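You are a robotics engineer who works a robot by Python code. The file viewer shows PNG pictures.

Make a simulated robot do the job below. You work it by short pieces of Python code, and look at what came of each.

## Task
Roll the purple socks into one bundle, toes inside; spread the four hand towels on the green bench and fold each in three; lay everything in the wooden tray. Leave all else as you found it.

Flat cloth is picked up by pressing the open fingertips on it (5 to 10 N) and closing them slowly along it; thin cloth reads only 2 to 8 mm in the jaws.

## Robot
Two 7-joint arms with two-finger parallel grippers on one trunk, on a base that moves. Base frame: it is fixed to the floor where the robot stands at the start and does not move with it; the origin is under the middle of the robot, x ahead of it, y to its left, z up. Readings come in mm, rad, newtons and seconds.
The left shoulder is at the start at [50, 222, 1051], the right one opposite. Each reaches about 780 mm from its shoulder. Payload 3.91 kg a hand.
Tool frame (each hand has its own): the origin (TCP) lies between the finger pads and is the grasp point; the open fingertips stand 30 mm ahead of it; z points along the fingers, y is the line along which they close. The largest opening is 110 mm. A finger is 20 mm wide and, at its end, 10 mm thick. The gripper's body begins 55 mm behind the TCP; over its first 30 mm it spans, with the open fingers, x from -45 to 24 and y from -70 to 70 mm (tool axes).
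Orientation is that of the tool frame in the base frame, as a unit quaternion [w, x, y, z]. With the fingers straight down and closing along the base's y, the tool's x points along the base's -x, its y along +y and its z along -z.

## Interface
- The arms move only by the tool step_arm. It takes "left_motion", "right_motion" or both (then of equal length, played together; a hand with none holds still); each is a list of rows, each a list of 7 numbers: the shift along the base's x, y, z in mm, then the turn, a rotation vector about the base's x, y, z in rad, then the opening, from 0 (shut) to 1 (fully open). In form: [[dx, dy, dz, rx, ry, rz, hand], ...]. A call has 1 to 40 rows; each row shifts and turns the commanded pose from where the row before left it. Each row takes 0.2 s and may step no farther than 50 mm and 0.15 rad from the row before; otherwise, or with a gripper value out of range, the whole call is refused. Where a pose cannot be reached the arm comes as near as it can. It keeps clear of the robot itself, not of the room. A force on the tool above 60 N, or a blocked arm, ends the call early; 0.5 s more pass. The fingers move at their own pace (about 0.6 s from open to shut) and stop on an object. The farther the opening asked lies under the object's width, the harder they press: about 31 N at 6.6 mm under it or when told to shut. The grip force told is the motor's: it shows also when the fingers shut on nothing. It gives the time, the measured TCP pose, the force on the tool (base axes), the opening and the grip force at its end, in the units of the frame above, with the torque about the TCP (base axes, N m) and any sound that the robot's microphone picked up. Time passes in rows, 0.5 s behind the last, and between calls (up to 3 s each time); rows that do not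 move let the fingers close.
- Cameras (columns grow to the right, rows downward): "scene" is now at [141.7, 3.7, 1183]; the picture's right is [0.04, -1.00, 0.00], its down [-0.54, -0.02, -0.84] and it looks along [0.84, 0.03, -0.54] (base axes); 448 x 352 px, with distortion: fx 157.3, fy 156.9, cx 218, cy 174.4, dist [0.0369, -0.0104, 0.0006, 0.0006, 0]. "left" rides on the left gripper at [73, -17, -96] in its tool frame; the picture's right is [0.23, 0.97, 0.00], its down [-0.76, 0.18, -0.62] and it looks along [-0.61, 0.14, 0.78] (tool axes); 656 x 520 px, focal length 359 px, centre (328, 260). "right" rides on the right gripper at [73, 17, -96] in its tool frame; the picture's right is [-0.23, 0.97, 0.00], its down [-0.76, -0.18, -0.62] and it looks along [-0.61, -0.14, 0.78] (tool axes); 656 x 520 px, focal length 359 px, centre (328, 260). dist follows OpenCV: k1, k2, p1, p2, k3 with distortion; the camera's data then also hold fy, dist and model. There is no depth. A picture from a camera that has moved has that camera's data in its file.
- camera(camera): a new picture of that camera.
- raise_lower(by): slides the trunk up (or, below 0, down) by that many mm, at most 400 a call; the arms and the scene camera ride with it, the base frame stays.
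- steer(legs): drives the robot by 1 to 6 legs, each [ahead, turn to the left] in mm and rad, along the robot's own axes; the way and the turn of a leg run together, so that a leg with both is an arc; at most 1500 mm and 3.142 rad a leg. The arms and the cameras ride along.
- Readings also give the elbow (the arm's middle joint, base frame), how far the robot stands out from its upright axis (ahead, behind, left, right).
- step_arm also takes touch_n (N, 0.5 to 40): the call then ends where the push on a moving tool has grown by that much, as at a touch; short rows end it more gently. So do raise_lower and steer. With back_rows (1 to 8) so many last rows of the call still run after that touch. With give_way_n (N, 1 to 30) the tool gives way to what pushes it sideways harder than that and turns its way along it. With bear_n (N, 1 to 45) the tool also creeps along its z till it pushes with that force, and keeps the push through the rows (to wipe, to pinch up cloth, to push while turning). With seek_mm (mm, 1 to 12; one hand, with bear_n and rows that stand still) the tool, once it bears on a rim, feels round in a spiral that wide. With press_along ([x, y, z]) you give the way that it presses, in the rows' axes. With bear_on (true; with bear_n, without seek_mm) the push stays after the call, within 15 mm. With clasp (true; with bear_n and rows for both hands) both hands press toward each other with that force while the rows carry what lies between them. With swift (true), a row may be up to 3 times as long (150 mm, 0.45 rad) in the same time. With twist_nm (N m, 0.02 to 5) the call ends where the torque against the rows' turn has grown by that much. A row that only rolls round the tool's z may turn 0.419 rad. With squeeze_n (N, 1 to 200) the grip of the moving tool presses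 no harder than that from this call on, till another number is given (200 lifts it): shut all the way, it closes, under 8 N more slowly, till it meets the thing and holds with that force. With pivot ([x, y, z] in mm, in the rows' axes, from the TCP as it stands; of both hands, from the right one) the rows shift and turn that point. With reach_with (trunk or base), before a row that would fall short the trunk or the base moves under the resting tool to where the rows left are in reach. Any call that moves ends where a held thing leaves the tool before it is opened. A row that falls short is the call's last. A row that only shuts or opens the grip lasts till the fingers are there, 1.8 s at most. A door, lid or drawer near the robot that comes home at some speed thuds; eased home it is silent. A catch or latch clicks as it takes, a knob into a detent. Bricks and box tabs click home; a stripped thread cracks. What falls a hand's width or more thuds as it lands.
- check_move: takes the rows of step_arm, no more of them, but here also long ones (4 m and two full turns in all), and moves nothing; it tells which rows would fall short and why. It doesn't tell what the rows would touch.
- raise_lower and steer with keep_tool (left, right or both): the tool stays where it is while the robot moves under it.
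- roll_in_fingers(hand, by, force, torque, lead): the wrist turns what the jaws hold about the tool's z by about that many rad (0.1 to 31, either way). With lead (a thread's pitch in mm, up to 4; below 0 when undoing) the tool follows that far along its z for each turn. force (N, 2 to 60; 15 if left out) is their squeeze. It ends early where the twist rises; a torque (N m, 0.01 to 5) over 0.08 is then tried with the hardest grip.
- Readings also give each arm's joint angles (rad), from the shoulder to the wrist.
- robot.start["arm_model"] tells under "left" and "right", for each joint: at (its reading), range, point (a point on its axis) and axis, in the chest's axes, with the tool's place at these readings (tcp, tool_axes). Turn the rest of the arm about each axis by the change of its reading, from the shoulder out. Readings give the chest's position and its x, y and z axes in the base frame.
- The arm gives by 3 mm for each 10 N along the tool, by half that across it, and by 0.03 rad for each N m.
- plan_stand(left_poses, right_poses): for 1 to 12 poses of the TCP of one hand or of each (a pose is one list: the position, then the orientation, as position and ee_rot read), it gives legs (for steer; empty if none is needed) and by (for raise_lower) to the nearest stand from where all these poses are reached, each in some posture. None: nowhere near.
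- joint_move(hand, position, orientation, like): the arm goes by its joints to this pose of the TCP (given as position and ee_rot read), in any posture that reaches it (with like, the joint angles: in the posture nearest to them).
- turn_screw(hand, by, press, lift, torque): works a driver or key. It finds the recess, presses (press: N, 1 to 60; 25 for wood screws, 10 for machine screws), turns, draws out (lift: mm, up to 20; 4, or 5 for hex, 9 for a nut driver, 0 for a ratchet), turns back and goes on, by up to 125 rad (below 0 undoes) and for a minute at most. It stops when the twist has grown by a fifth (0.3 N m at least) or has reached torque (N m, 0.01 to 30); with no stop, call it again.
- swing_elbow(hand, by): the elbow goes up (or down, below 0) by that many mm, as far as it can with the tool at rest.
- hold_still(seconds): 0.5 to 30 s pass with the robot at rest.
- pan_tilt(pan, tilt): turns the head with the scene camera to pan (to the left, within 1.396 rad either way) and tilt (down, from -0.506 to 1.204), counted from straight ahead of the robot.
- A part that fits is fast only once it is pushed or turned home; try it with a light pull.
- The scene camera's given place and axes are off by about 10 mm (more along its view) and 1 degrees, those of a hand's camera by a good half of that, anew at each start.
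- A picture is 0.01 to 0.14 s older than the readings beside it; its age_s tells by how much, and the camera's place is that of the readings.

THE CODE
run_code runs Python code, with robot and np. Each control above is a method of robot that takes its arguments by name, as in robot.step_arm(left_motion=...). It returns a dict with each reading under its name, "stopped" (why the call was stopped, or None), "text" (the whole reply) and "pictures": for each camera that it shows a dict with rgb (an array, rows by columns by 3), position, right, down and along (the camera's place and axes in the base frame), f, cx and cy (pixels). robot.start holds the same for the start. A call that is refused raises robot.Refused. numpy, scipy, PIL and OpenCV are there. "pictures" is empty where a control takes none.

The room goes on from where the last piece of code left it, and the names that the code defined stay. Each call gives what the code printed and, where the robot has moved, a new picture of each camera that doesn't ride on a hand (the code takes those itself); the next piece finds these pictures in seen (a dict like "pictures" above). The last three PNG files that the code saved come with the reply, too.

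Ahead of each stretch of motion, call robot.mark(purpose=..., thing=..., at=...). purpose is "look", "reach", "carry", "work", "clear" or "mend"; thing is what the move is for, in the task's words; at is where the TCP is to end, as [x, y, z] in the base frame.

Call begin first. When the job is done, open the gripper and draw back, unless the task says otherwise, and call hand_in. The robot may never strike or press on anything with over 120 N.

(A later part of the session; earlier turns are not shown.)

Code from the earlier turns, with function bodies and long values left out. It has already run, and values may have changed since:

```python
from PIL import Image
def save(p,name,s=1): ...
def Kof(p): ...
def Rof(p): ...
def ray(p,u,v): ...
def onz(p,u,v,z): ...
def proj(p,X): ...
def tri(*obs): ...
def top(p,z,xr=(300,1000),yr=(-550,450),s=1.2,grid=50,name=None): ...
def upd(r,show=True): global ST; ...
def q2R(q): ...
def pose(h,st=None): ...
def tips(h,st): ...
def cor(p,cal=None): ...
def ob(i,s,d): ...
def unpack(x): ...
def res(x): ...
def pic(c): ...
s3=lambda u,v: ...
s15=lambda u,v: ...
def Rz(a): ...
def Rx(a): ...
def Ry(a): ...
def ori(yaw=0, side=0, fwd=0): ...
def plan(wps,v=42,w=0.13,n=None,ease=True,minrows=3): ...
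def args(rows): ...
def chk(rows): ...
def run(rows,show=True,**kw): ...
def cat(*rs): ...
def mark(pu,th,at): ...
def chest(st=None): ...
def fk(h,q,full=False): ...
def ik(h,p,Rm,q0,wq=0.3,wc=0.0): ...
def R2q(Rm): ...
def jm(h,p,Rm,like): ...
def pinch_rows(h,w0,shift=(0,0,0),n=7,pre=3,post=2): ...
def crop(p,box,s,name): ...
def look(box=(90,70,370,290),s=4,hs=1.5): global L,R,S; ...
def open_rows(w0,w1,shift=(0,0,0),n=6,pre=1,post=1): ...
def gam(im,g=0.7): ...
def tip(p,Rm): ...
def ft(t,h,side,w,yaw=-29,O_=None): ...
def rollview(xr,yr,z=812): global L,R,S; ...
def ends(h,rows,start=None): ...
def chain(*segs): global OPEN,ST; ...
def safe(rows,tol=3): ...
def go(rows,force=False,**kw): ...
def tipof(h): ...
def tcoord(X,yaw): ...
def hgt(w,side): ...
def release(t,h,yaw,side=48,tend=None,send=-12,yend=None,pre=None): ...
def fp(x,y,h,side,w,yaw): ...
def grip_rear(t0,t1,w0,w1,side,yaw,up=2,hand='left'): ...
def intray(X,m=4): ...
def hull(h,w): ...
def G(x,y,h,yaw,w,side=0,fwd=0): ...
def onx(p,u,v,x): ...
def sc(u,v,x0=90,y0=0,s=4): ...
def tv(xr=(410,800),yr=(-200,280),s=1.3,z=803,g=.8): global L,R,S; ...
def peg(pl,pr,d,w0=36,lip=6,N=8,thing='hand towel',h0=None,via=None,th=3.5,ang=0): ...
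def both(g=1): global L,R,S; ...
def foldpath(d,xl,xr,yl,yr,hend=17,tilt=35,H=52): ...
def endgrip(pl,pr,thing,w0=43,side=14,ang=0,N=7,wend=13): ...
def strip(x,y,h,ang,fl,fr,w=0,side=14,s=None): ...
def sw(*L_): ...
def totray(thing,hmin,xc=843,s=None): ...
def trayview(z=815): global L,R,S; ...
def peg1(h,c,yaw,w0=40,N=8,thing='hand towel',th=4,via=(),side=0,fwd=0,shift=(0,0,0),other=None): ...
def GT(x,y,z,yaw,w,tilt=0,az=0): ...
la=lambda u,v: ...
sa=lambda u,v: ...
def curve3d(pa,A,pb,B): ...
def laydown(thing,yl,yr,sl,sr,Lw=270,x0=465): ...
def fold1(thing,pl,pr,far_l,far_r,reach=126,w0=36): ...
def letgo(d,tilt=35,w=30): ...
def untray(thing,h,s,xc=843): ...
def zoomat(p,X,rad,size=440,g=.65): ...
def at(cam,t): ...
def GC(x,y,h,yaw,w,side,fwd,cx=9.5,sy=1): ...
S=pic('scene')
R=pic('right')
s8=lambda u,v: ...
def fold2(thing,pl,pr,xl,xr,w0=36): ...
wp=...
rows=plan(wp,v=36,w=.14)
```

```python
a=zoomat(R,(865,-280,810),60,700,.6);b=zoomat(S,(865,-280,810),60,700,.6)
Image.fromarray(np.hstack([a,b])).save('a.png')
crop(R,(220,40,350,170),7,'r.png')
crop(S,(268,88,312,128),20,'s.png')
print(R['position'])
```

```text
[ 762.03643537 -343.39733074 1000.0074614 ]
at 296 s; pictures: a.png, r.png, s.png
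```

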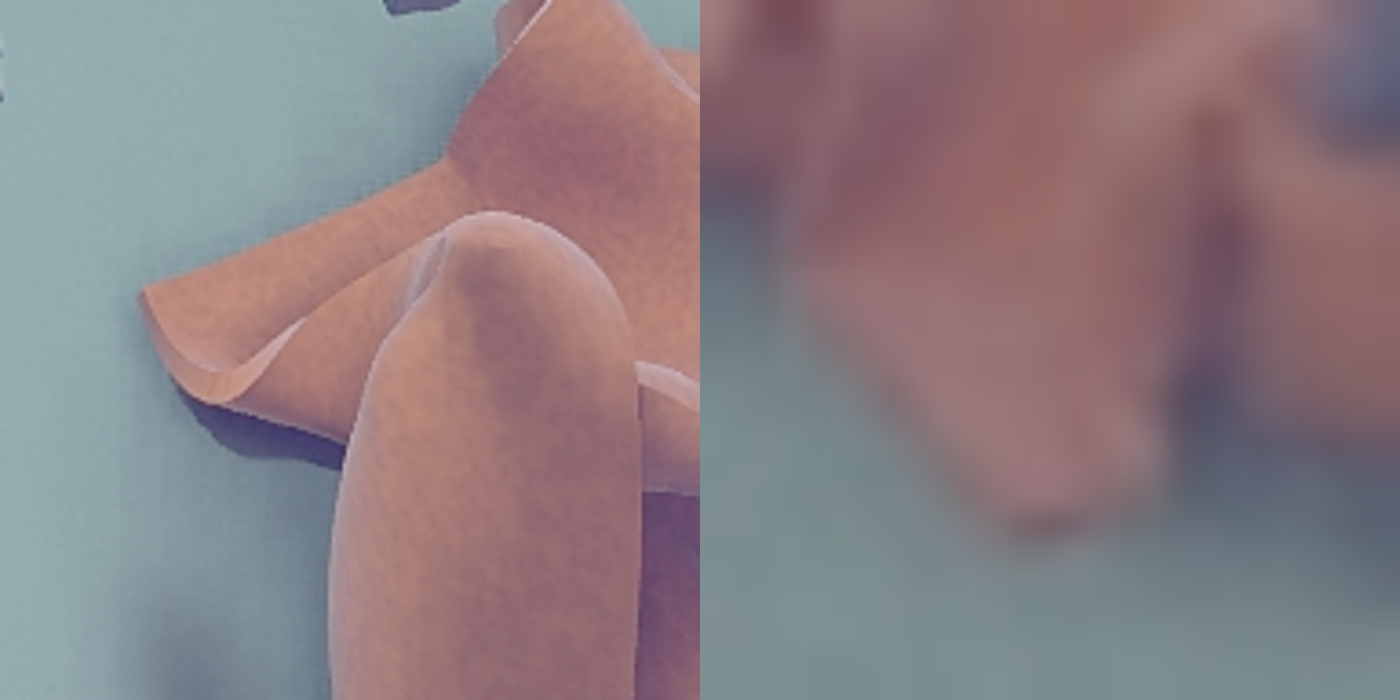

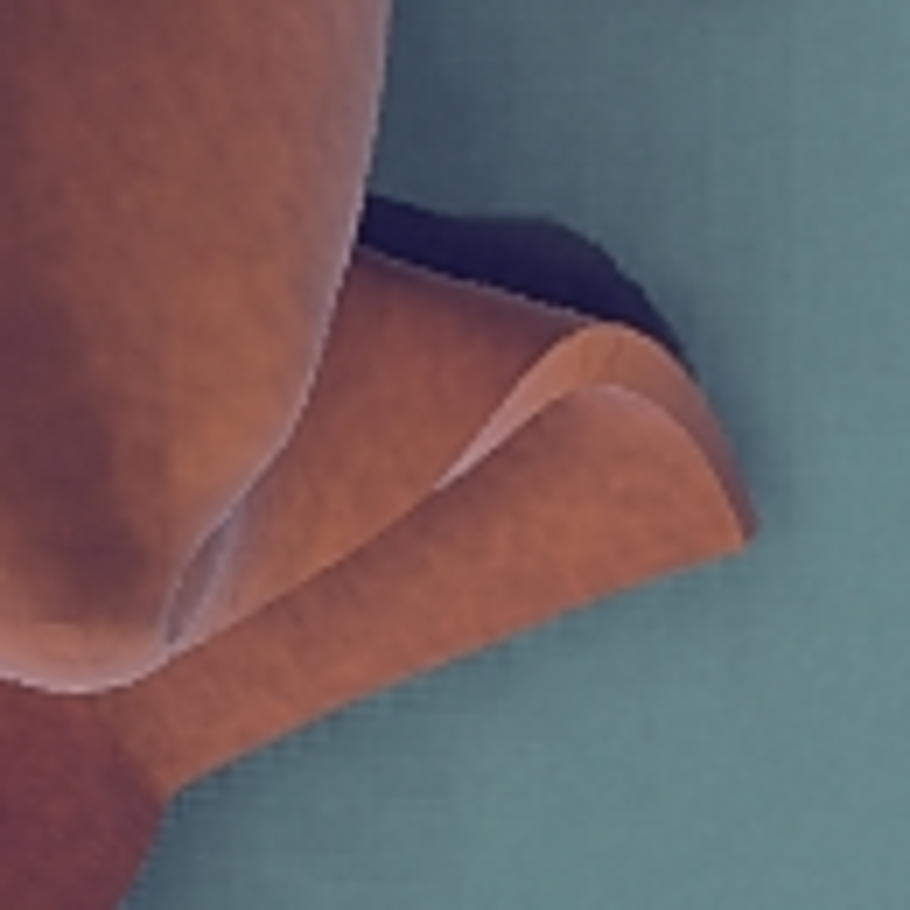

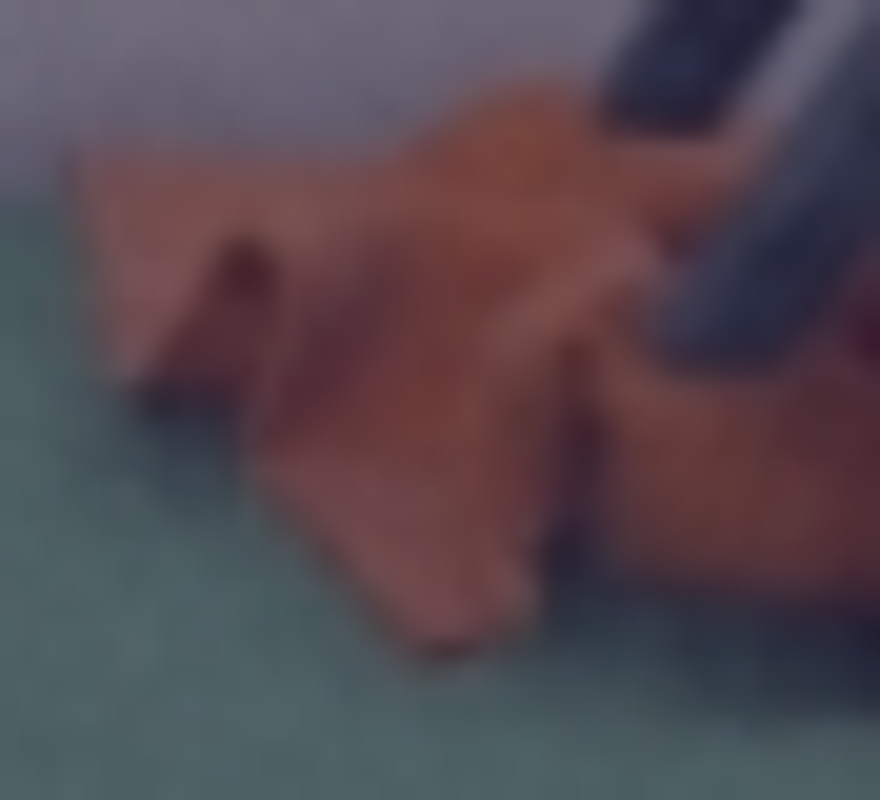

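```python
print(onz(R,*sc(748,545,220,40,7),804), onz(R,*sc(172,792,220,40,7),804))
print(tri((R,*sc(70,690,220,40,7)),(S,*sc(530,310,268,88,20))))
print(tri((R,*sc(752,540,220,40,7)),(S,*sc(425,655,268,88,20))))
wp={'right':[GC(830,-265,30,97,36,-16,0,cx=0),GC(841,-268,6,97,36,-16,0,cx=0)]}
rows=plan(wp,v=24);safe(rows);chk(rows)
rr=chain((wp,dict(v=24)),({'right':[GC(752,-258,6,97,36,0,0,cx=0)]},dict(v=18)));chk(rr)
```

```text
[ 836.72481551 -264.39469537  804.        ] [ 899.95662033 -248.09219742  804.        ]
(array([ 872.3, -278.9,  850.4]), [0.4, 0.4])
(array([ 835.2, -265.9,  805.3]), [0.7, 0.7])
every row is in reach
every row is in reach
at 296 s; pictures: scene
```

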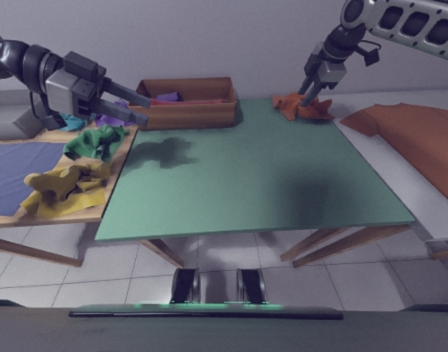

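```python
wp={'right':[GC(830,-262,32,97,36,-16,0,cx=0),GC(841,-268,6,97,36,-16,0,cx=0)]}
mark('reach','orange hand towel',wp['right'][-1][0]);go(plan(wp,v=24),show=False)
R1=pic('right');save(R1,'l.png',1.5)
wp={'right':[GC(752,-258,6,97,36,0,0,cx=0)]}
rows=plan(wp,v=18);rows['right']=np.vstack([[[0,0,0,0,0,0,36/110]]*2,rows['right']])
mark('work','orange hand towel',wp['right'][-1][0]);run(rows,bear_n=7)
R=pic('right');S=pic('scene');save(R,'r.png',1.5);crop(S,(230,60,380,180),6,'s.png');print(tipof('right'))
```

```text
NOTE ["right joints allow a turn about the tool's z of: [4.363, -1.396]", 'stops so far: 1, the hardest at 74 N']
t 299.9 stopped None
  left [605.9, 164.8, 991.5] [0.372, 0.562, 0.671, -0.31] w 53.8 F [-0.3, 1.9, 0.4] g 0.1 q [1.532, 1.262, -1.395, 1.991, 2.318, -0.937, -0.853]
  right [782.7, -254.5, 833.2] [-0.002, 0.751, -0.66, 0.0] w 36.3 F [1.4, -1.2, 5.9] g 0.1 q [1.553, 0.508, -1.663, 0.918, 1.623, -1.477, -1.293]
NOTE ["right joints allow a turn about the tool's z of: [4.189, -1.571]", 'stops so far: 1, the hardest at 74 N']
[ 782.7792313  -254.40984439  803.20024009]
at 300 s; pictures: scene, l.png, r.png, s.png
```

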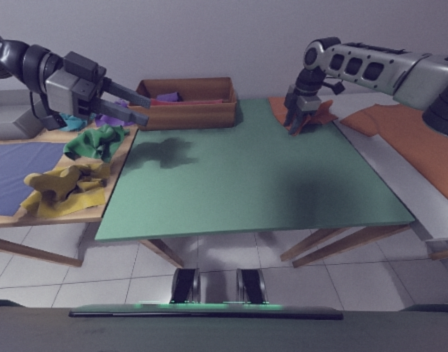

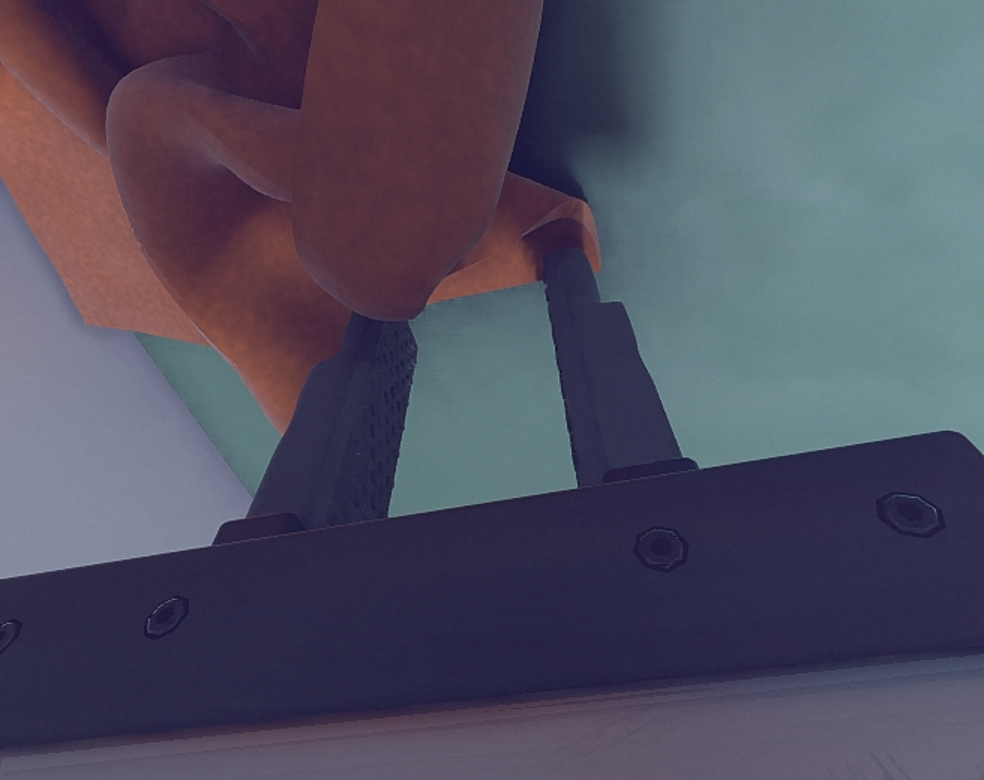

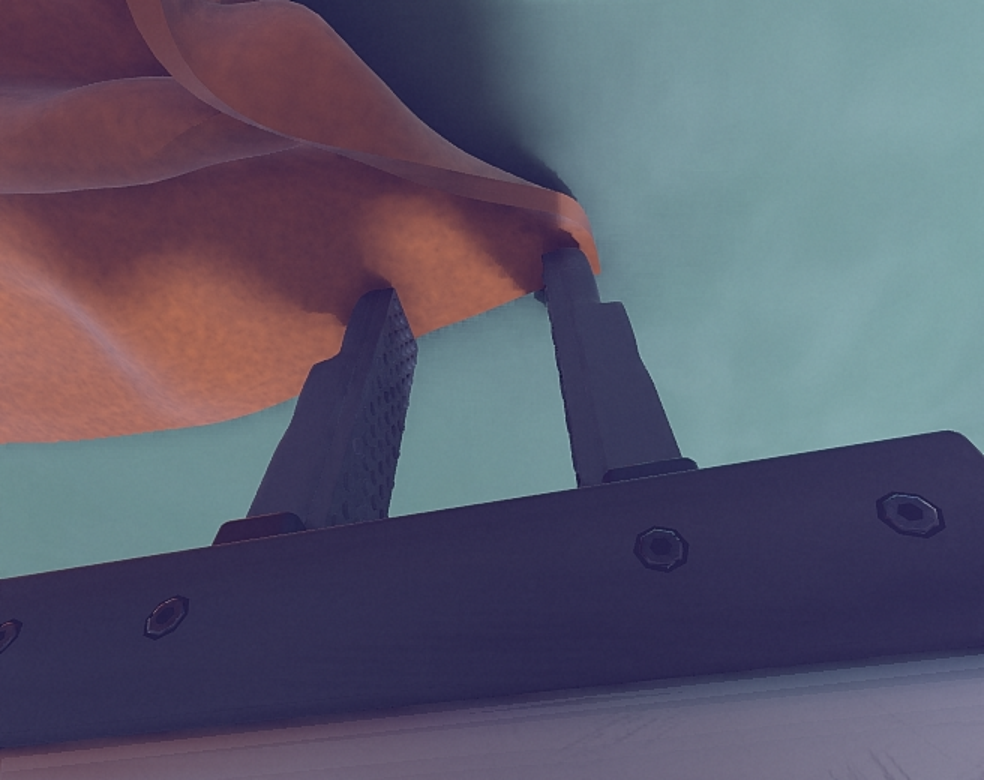

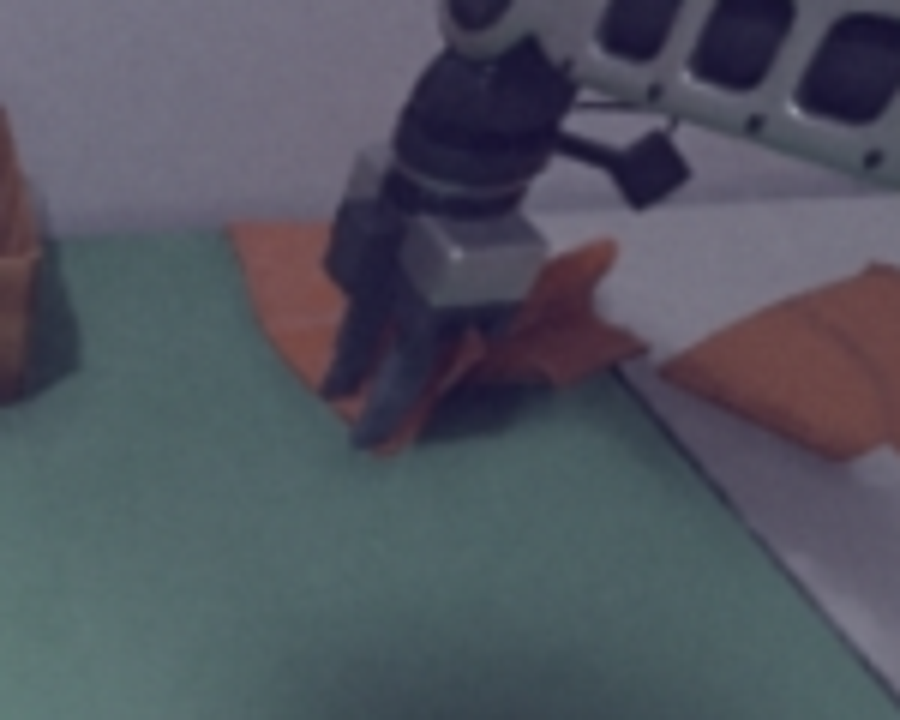

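```python
mark('work','orange hand towel',pose('right')[0]+[-14,-2,0])
run({'right':pinch_rows('right',36,(-14,-2,0),n=5,pre=1)},bear_n=8)
R=pic('right');save(R,'r.png',1.5)
```

```text
t 301.8 stopped None
  left [605.7, 165.2, 991.5] [0.372, 0.562, 0.671, -0.31] w 53.8 F [-0.3, 1.9, 0.3] g 0.0 q [1.532, 1.264, -1.395, 1.991, 2.318, -0.937, -0.855]
  right [769.1, -256.0, 833.1] [-0.002, 0.751, -0.66, 0.0] w 7.6 F [0.3, 0.5, 7.8] g 3.7 q [1.555, 0.567, -1.66, 1.03, 1.613, -1.477, -1.241]
NOTE ["right joints allow a turn about the tool's z of: [4.189, -1.745]", 'stops so far: 1, the hardest at 74 N']
at 302 s; pictures: scene, r.png
```

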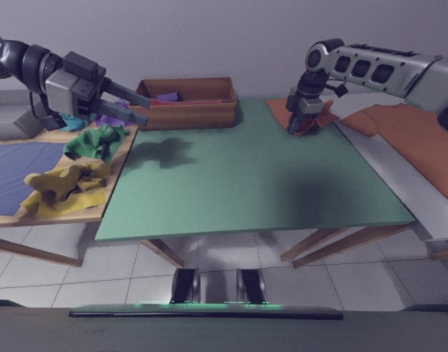

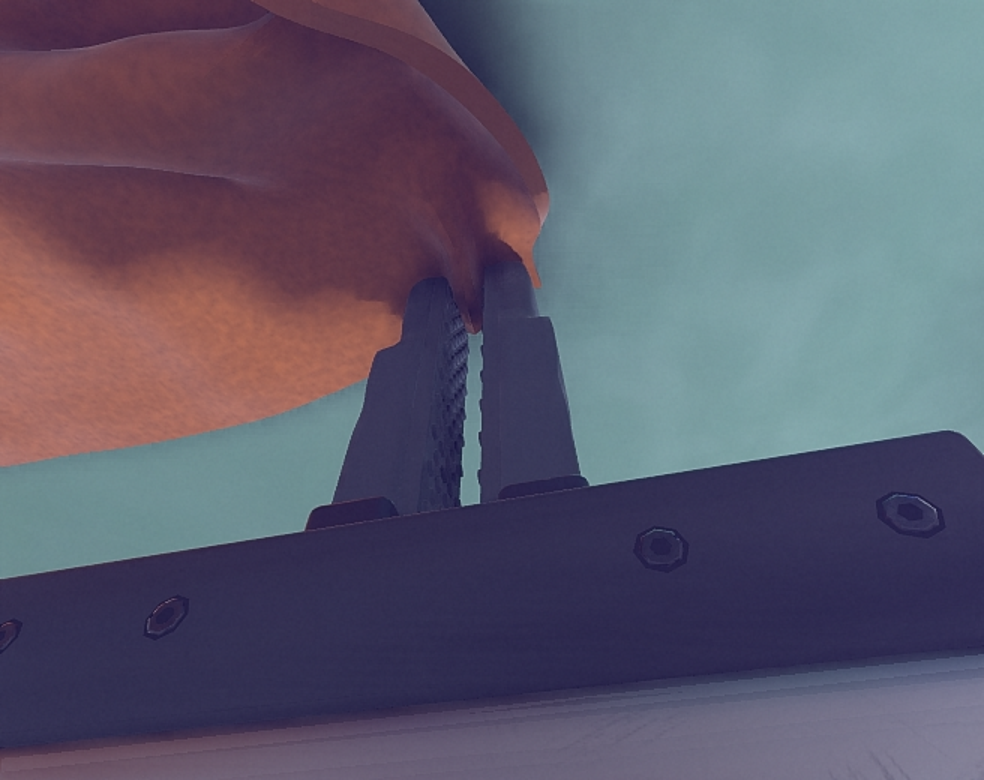

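```python
wp={'right':[G(755,-250,60,100,0,-3,0),GT(715,-195,1020,135,0,20,0),GT(670,-115,1165,172,0,38,0)]}
rows=plan(wp,v=34,w=.13);safe(rows);chk(rows);print(len(rows['right']))
```

```text
every row is in reach
14
at 302 s; pictures: scene
```

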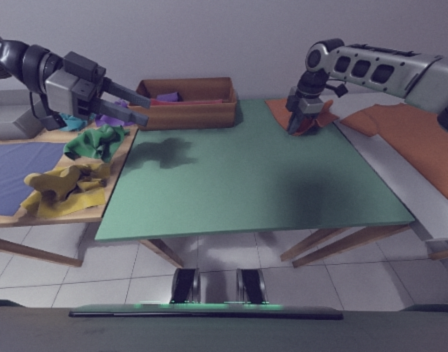

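```python
mark('carry','orange hand towel',wp['right'][-1][0]);go(rows)
look(box=(140,0,340,200),s=4.5)
```

```text
t 305.1 stopped None
  left [606.1, 164.8, 991.4] [0.371, 0.562, 0.671, -0.31] w 53.8 F [-0.7, 2.3, 0.5] g 0.1 q [1.534, 1.262, -1.393, 1.991, 2.318, -0.939, -0.853]
  right [650.2, -115.7, 1184.6] [-0.021, 0.943, -0.066, 0.325] w 3.2 F [3.2, 1.5, -0.9] g 28.7 q [2.201, 0.555, -1.391, 1.688, 1.56, -1.737, -1.876]
NOTE ["right joints allow a turn about the tool's z of: [4.887, -1.047]", 'stops so far: 1, the hardest at 74 N']
at 305 s; pictures: scene, l.png, r.png, s.png
```

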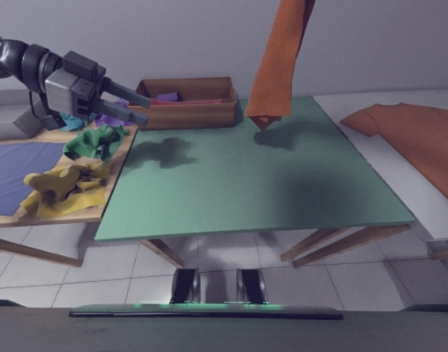

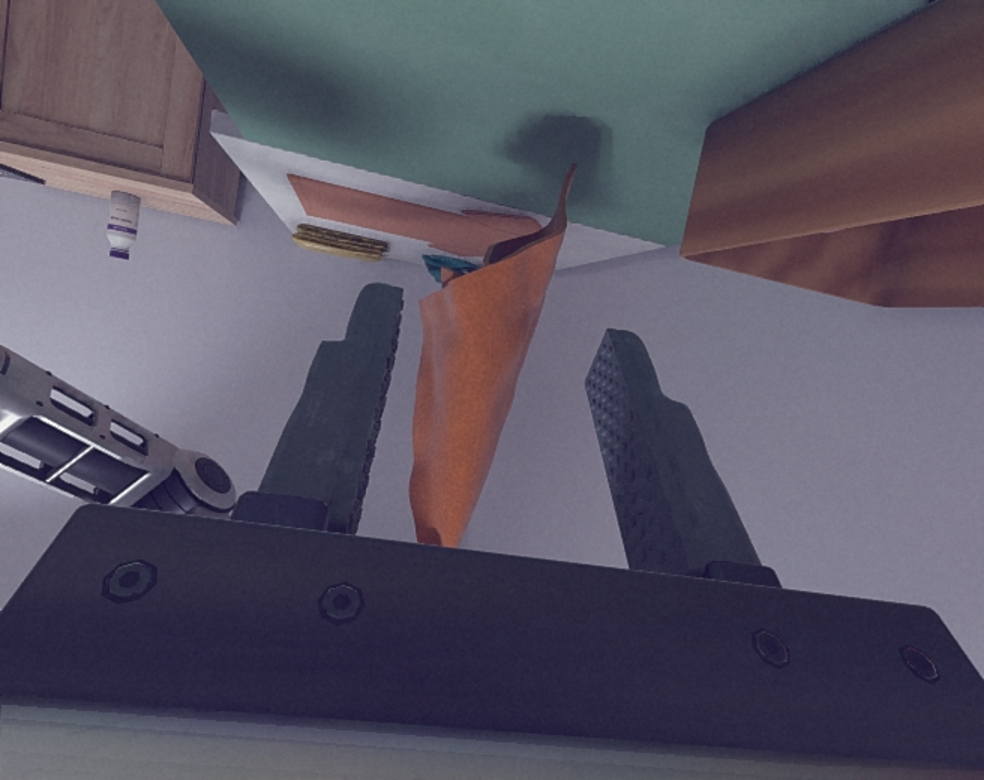

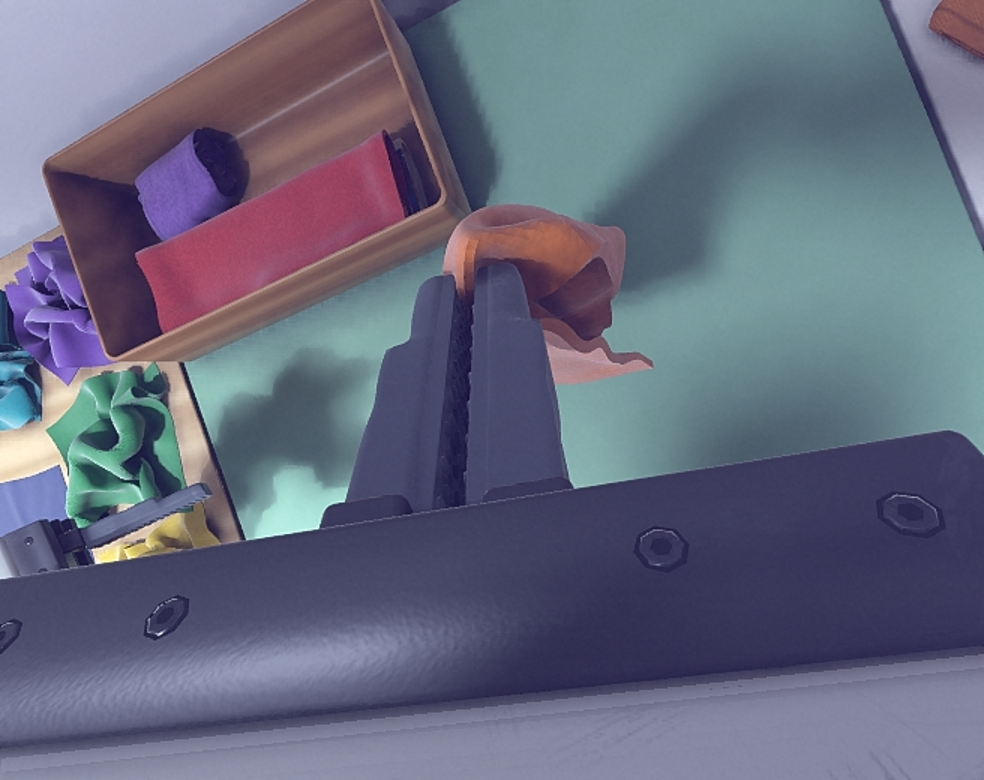

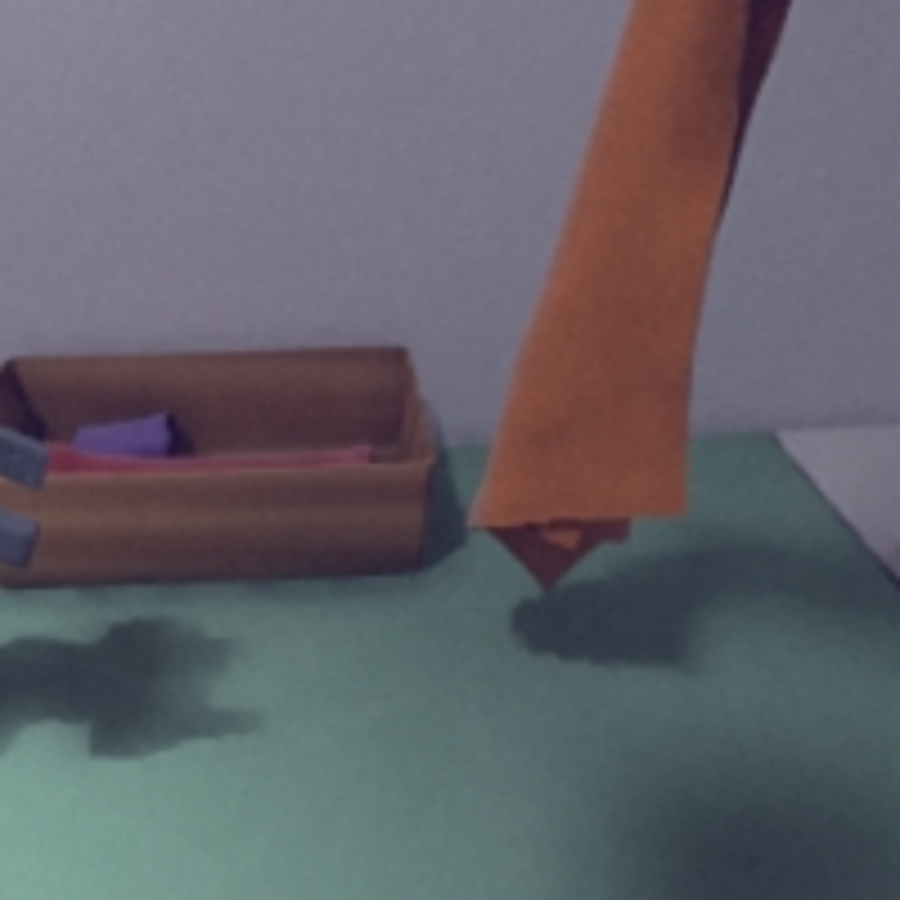

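```python
L=pic('left');R=pic('right');S=pic('scene')
crop(L,(240,80,420,380),3.2,'l.png');crop(R,(260,110,460,290),5,'r.png');crop(S,(220,0,340,150),6,'s.png')
print(S.get('age_s'),L.get('age_s'))
```

```text
0.018 0.051
at 309 s; pictures: l.png, r.png, s.png
```

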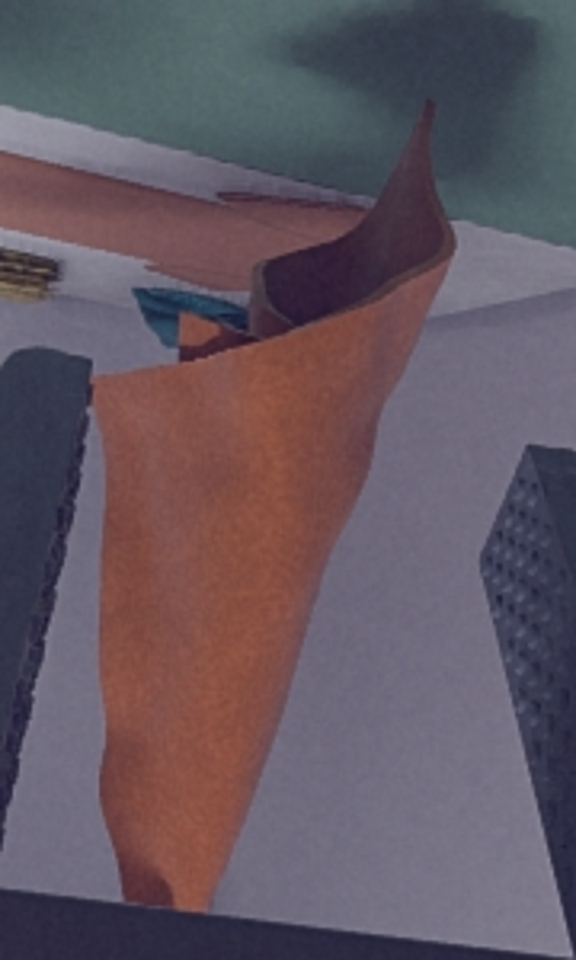

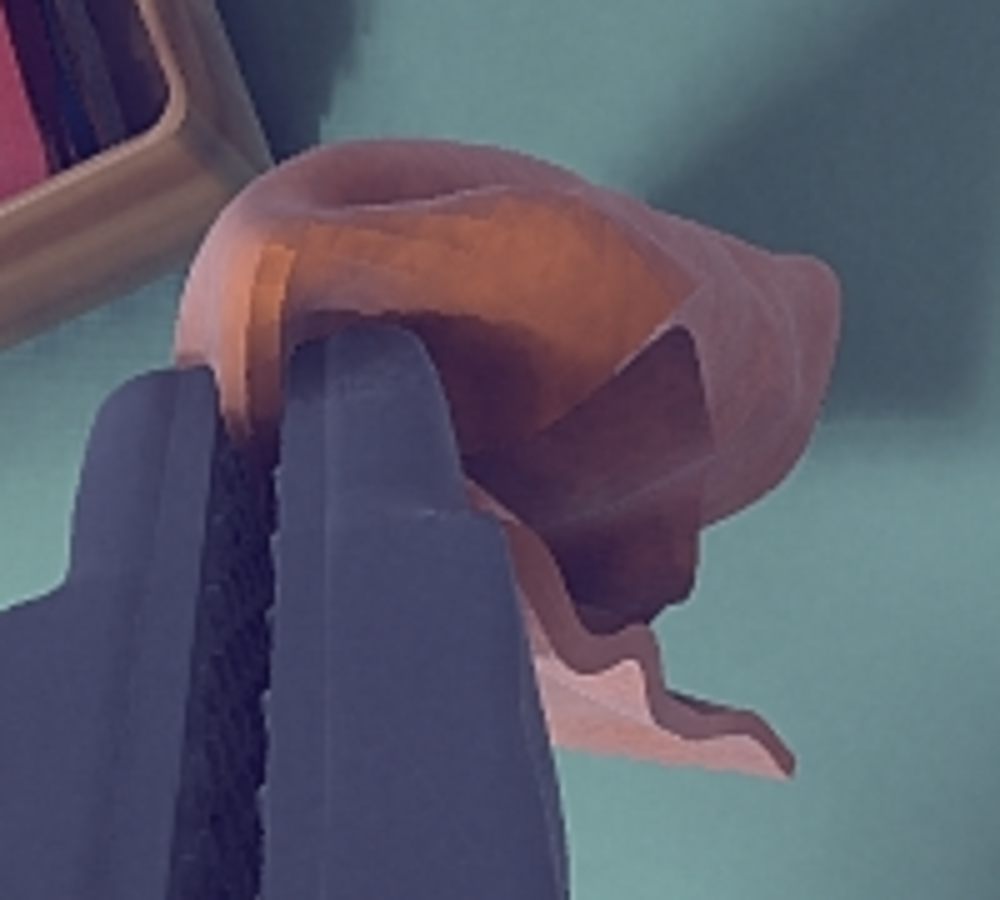

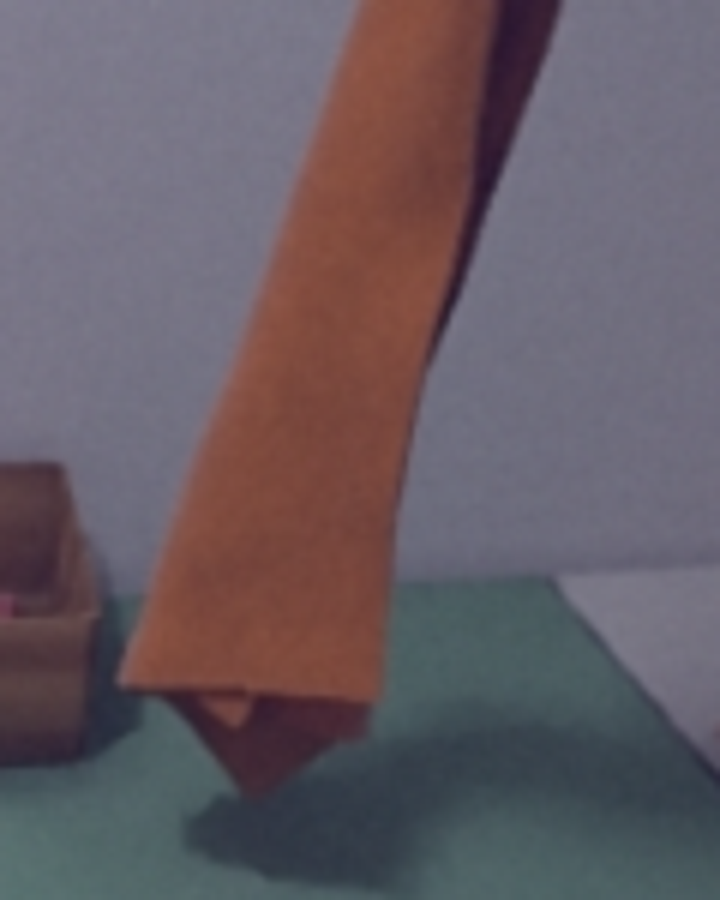

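```python
A=tri((L,*sc(92,378,240,80,3.2)),(S,*sc(383,698,220,0,6)),(R,*sc(790,772,260,110,5)));print('A',A)
print('bend',tri((L,*sc(452,255,240,80,3.2)),(S,*sc(122,685,220,0,6))))
print('bottom',tri((L,*sc(430,100,240,80,3.2)),(S,*sc(252,798,220,0,6))))
print('B',tri((L,*sc(180,314,240,80,3.2)),(S,*sc(240,727,220,0,6))))
for u,v in((250,343),(380,297)):
    o,r=ray(L,*sc(u,v,240,80,3.2))
    best=min(((tri((L,*sc(u,v,240,80,3.2)),(S,*sc(us,np.interp(us,[122,250,383],[687,690,698]),220,0,6))),us) for us in range(122,383,4)),key=lambda t:t[0][1][0])
    print(best)
```

```text
A (array([ 620.2, -143.6,  959.3]), [1.4, 1.8, 1.6])
bend (array([717.7, -65. , 903.1]), [2.6, 2.6])
bottom (array([ 729.7, -143.3,  830.9]), [0.3, 0.3])
B (array([ 641. , -102.5,  934.1]), [0.7, 0.7])
((array([660.6, -82.7, 939.8]), [0.0, 0.0]), 186)
((array([695.6, -67. , 918.7]), [0.0, 0.0]), 134)
at 309 s; pictures: none, as the robot has not moved
```

```python
wp={'right':[GT(670,-115,1165,110,0,38,0),GT(670,-115,1165,48,0,38,0)]}
rows=plan(wp,v=34,w=.14);mark('work','orange hand towel',wp['right'][-1][0]);go(rows)
```

```text
t 312.7 stopped None
  left [606.1, 164.8, 991.3] [0.371, 0.562, 0.671, -0.311] w 53.8 F [-0.6, 2.1, 0.3] g 0.0 q [1.532, 1.262, -1.395, 1.991, 2.318, -0.937, -0.855]
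  right [651.9, -114.9, 1188.1] [0.296, -0.382, 0.865, -0.132] w 3.2 F [0.8, 1.5, -0.5] g 28.7 q [2.203, 0.548, -1.389, 1.67, 1.562, -1.74, 0.286]
NOTE ["right joints allow a turn about the tool's z of: [2.618, -3.142]", 'stops so far: 1, the hardest at 74 N']
at 313 s; pictures: scene
```

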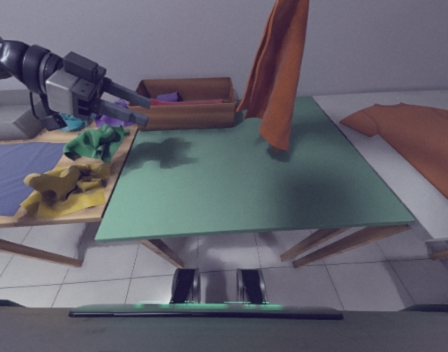

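```python
L=pic('left');R=pic('right');S=pic('scene')
save(L,'l.png',1.5);save(R,'r.png',1.5);crop(S,(200,0,340,150),6,'s.png')
```

```text
at 314 s; pictures: l.png, r.png, s.png
```

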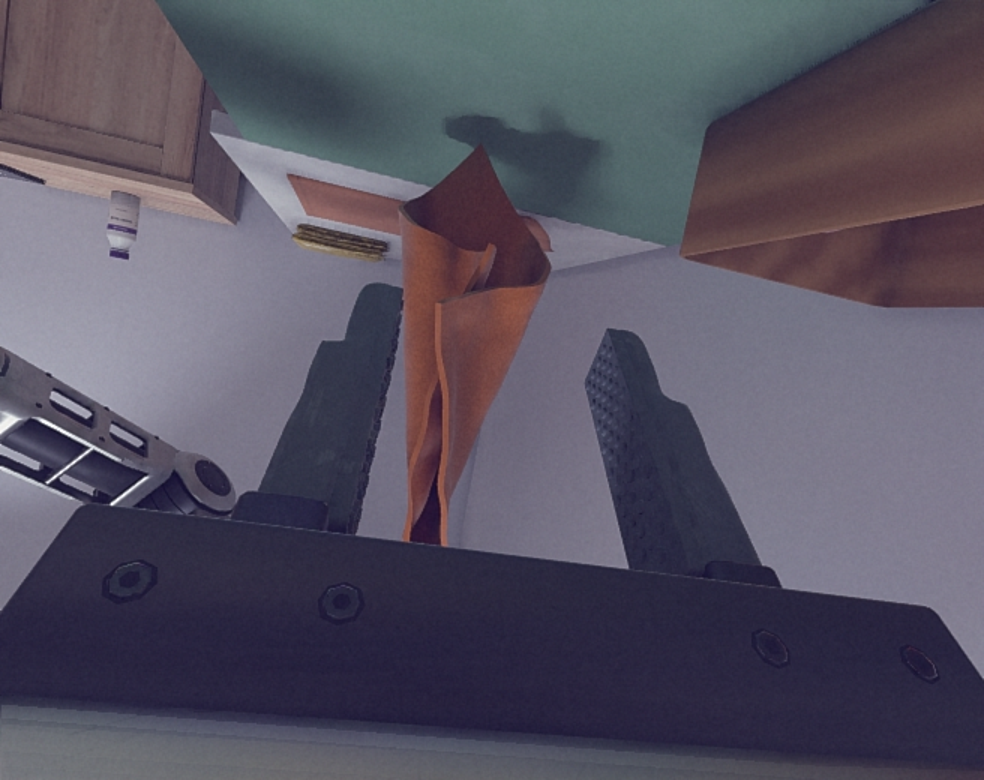

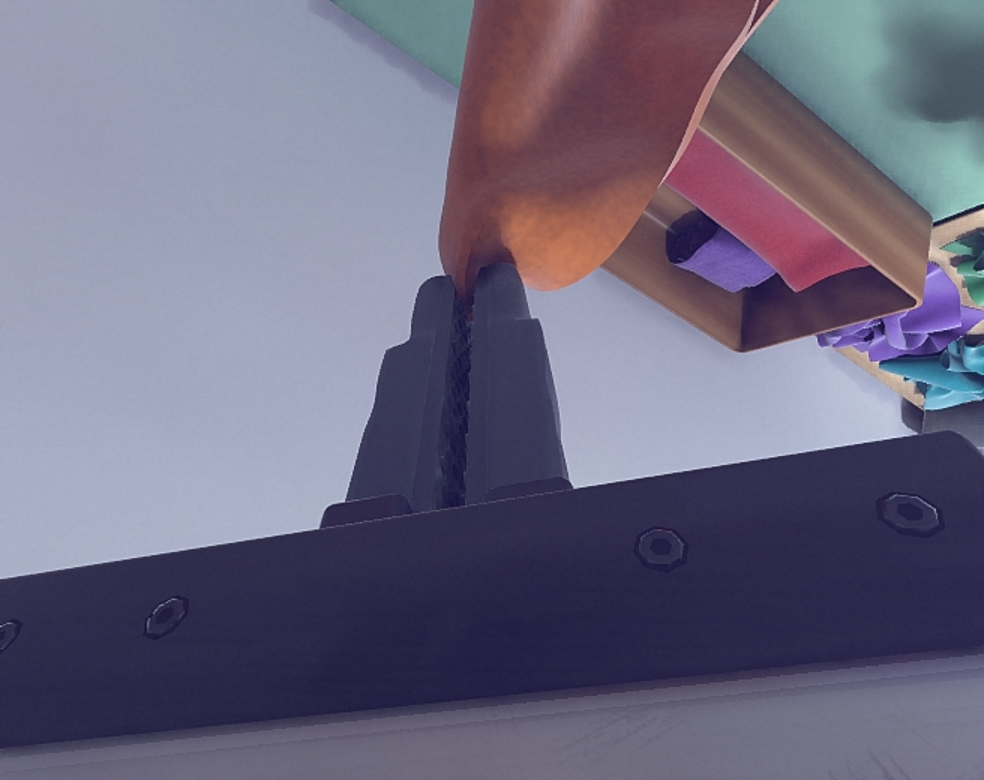

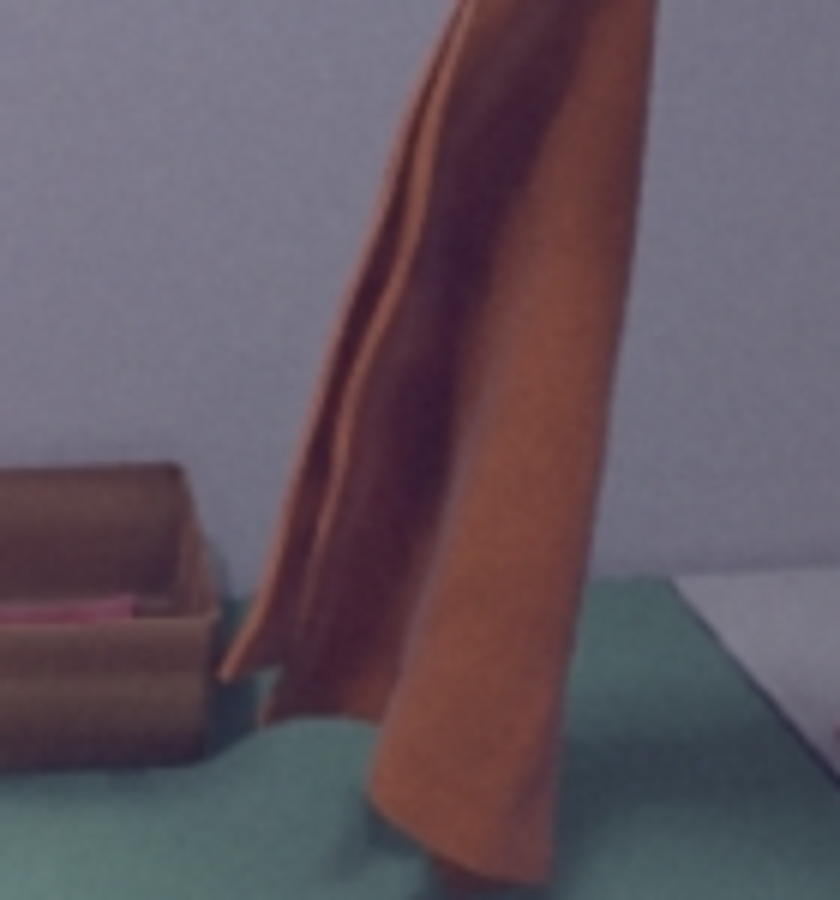

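```python
L=pic('left');R=pic('right');S=pic('scene')
crop(L,(240,80,420,380),3.2,'l.png');crop(S,(220,20,320,160),7,'s.png')
```

```text
at 317 s; pictures: l.png, s.png
```

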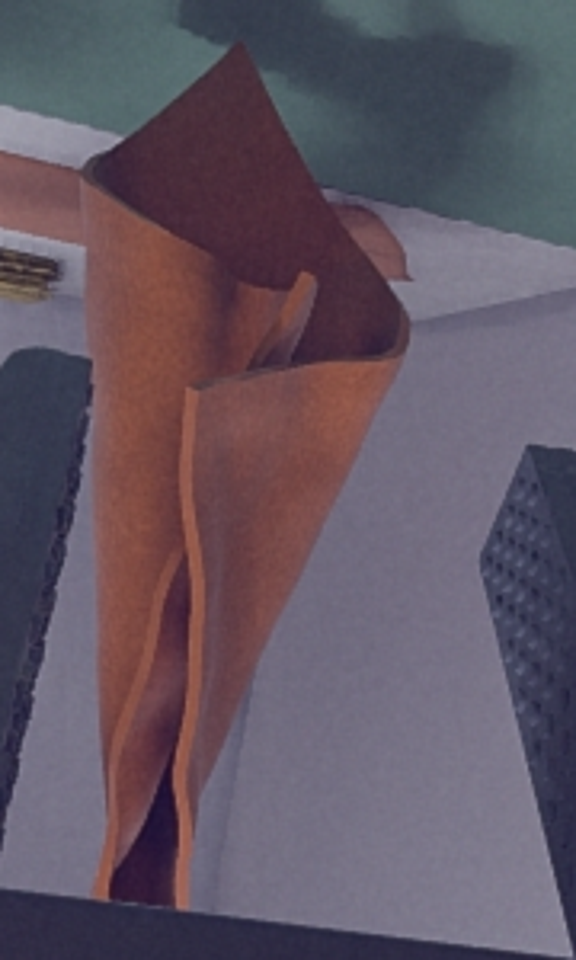

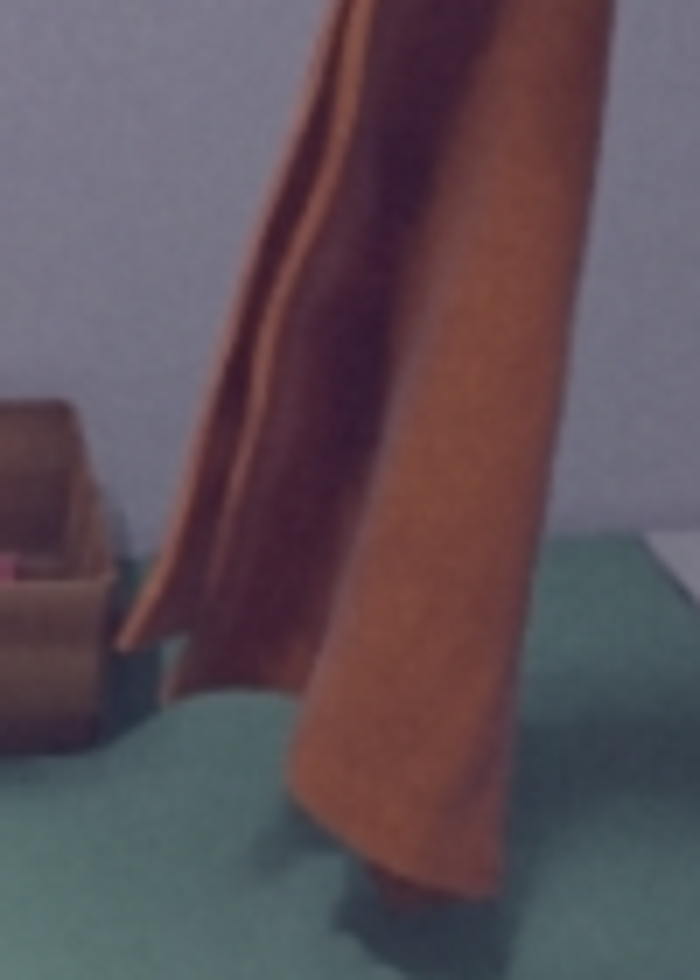

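```python
l=lambda u,v:sc(u,v,240,80,3.2); s_=lambda u,v:sc(u,v,220,20,7)
print('A',tri((L,*l(190,388)),(S,*s_(119,648))))
print('B',tri((L,*l(310,273)),(S,*s_(167,703))))
print('A edge');
for x in curve3d(L,[l(187,440),l(188,500),l(196,580),l(192,680),l(181,780)],S,[s_(119,648),s_(160,570),s_(195,460),s_(232,340),s_(275,200),s_(330,30)]):print(x)
print('A bottom')
for x in curve3d(L,[l(230,378),l(270,370)],S,[s_(119,648),s_(188,635),s_(260,625)]):print(x)
print('B edge')
for x in curve3d(L,[l(290,320),l(262,362),l(175,555),l(150,640)],S,[s_(167,703),s_(200,630),s_(228,510),s_(255,400),s_(280,290),s_(330,170),s_(355,30)]):print(x)
```

```text
A (array([636.3, -45.5, 960.3]), [1.1, 1.1])
B (array([672.4, -69.3, 916.6]), [0.6, 0.6])
A edge
(array([638.8, -51.4, 974.1]), [0.1, 0.1])
(array([643.7, -58.2, 991.4]), [0.2, 0.2])
(array([ 652.4,  -65.1, 1016. ]), [0.0, 0.0])
(array([ 658.8,  -72.8, 1049.2]), [0.1, 0.1])
(array([ 663.3,  -80.8, 1085. ]), [0.0, 0.0])
A bottom
(array([647.2, -46.7, 954.5]), [0.4, 0.4])
(array([663.4, -64. , 948.2]), [0.0, 0.0])
B edge
(array([669. , -71.7, 931. ]), [0.2, 0.2])
(array([663.3, -74. , 945.7]), [0.2, 0.2])
(array([ 646.9,  -76. , 1010.4]), [0.0, 0.0])
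(array([ 644.1,  -77.5, 1039. ]), [0.1, 0.1])
at 317 s; pictures: none, as the robot has not moved
```

```python
P=np.array([653,-60,168.]);Rm=ori(-55,0,70);pre=P-48*Rm[:,2]
wp={'left':[G(*pre,-55,38,0,70)]}
rows=plan(wp,v=34,w=.14);mark('reach','orange hand towel',wp['left'][-1][0]);go(rows)
L=pic('left');S=pic('scene');save(L,'l.png',1.5);crop(S,(190,20,320,160),7,'s.png')
```

```text
t 318.8 stopped None
  left [611.2, -0.3, 994.7] [0.51, 0.378, 0.726, -0.266] w 37.7 F [-1.2, 0.6, 1.0] g 0.0 q [1.466, 0.836, -1.436, 2.297, 0.73, -0.653, 0.894]
  right [651.7, -114.8, 1188.2] [0.296, -0.384, 0.864, -0.133] w 3.2 F [1.2, 0.4, -0.6] g 29.2 q [2.204, 0.548, -1.388, 1.67, 1.562, -1.74, 0.281]
NOTE ["left joints allow a turn about the tool's z of: [5.76, -3.316]", 'stops so far: 1, the hardest at 74 N']
at 319 s; pictures: scene, l.png, s.png
```

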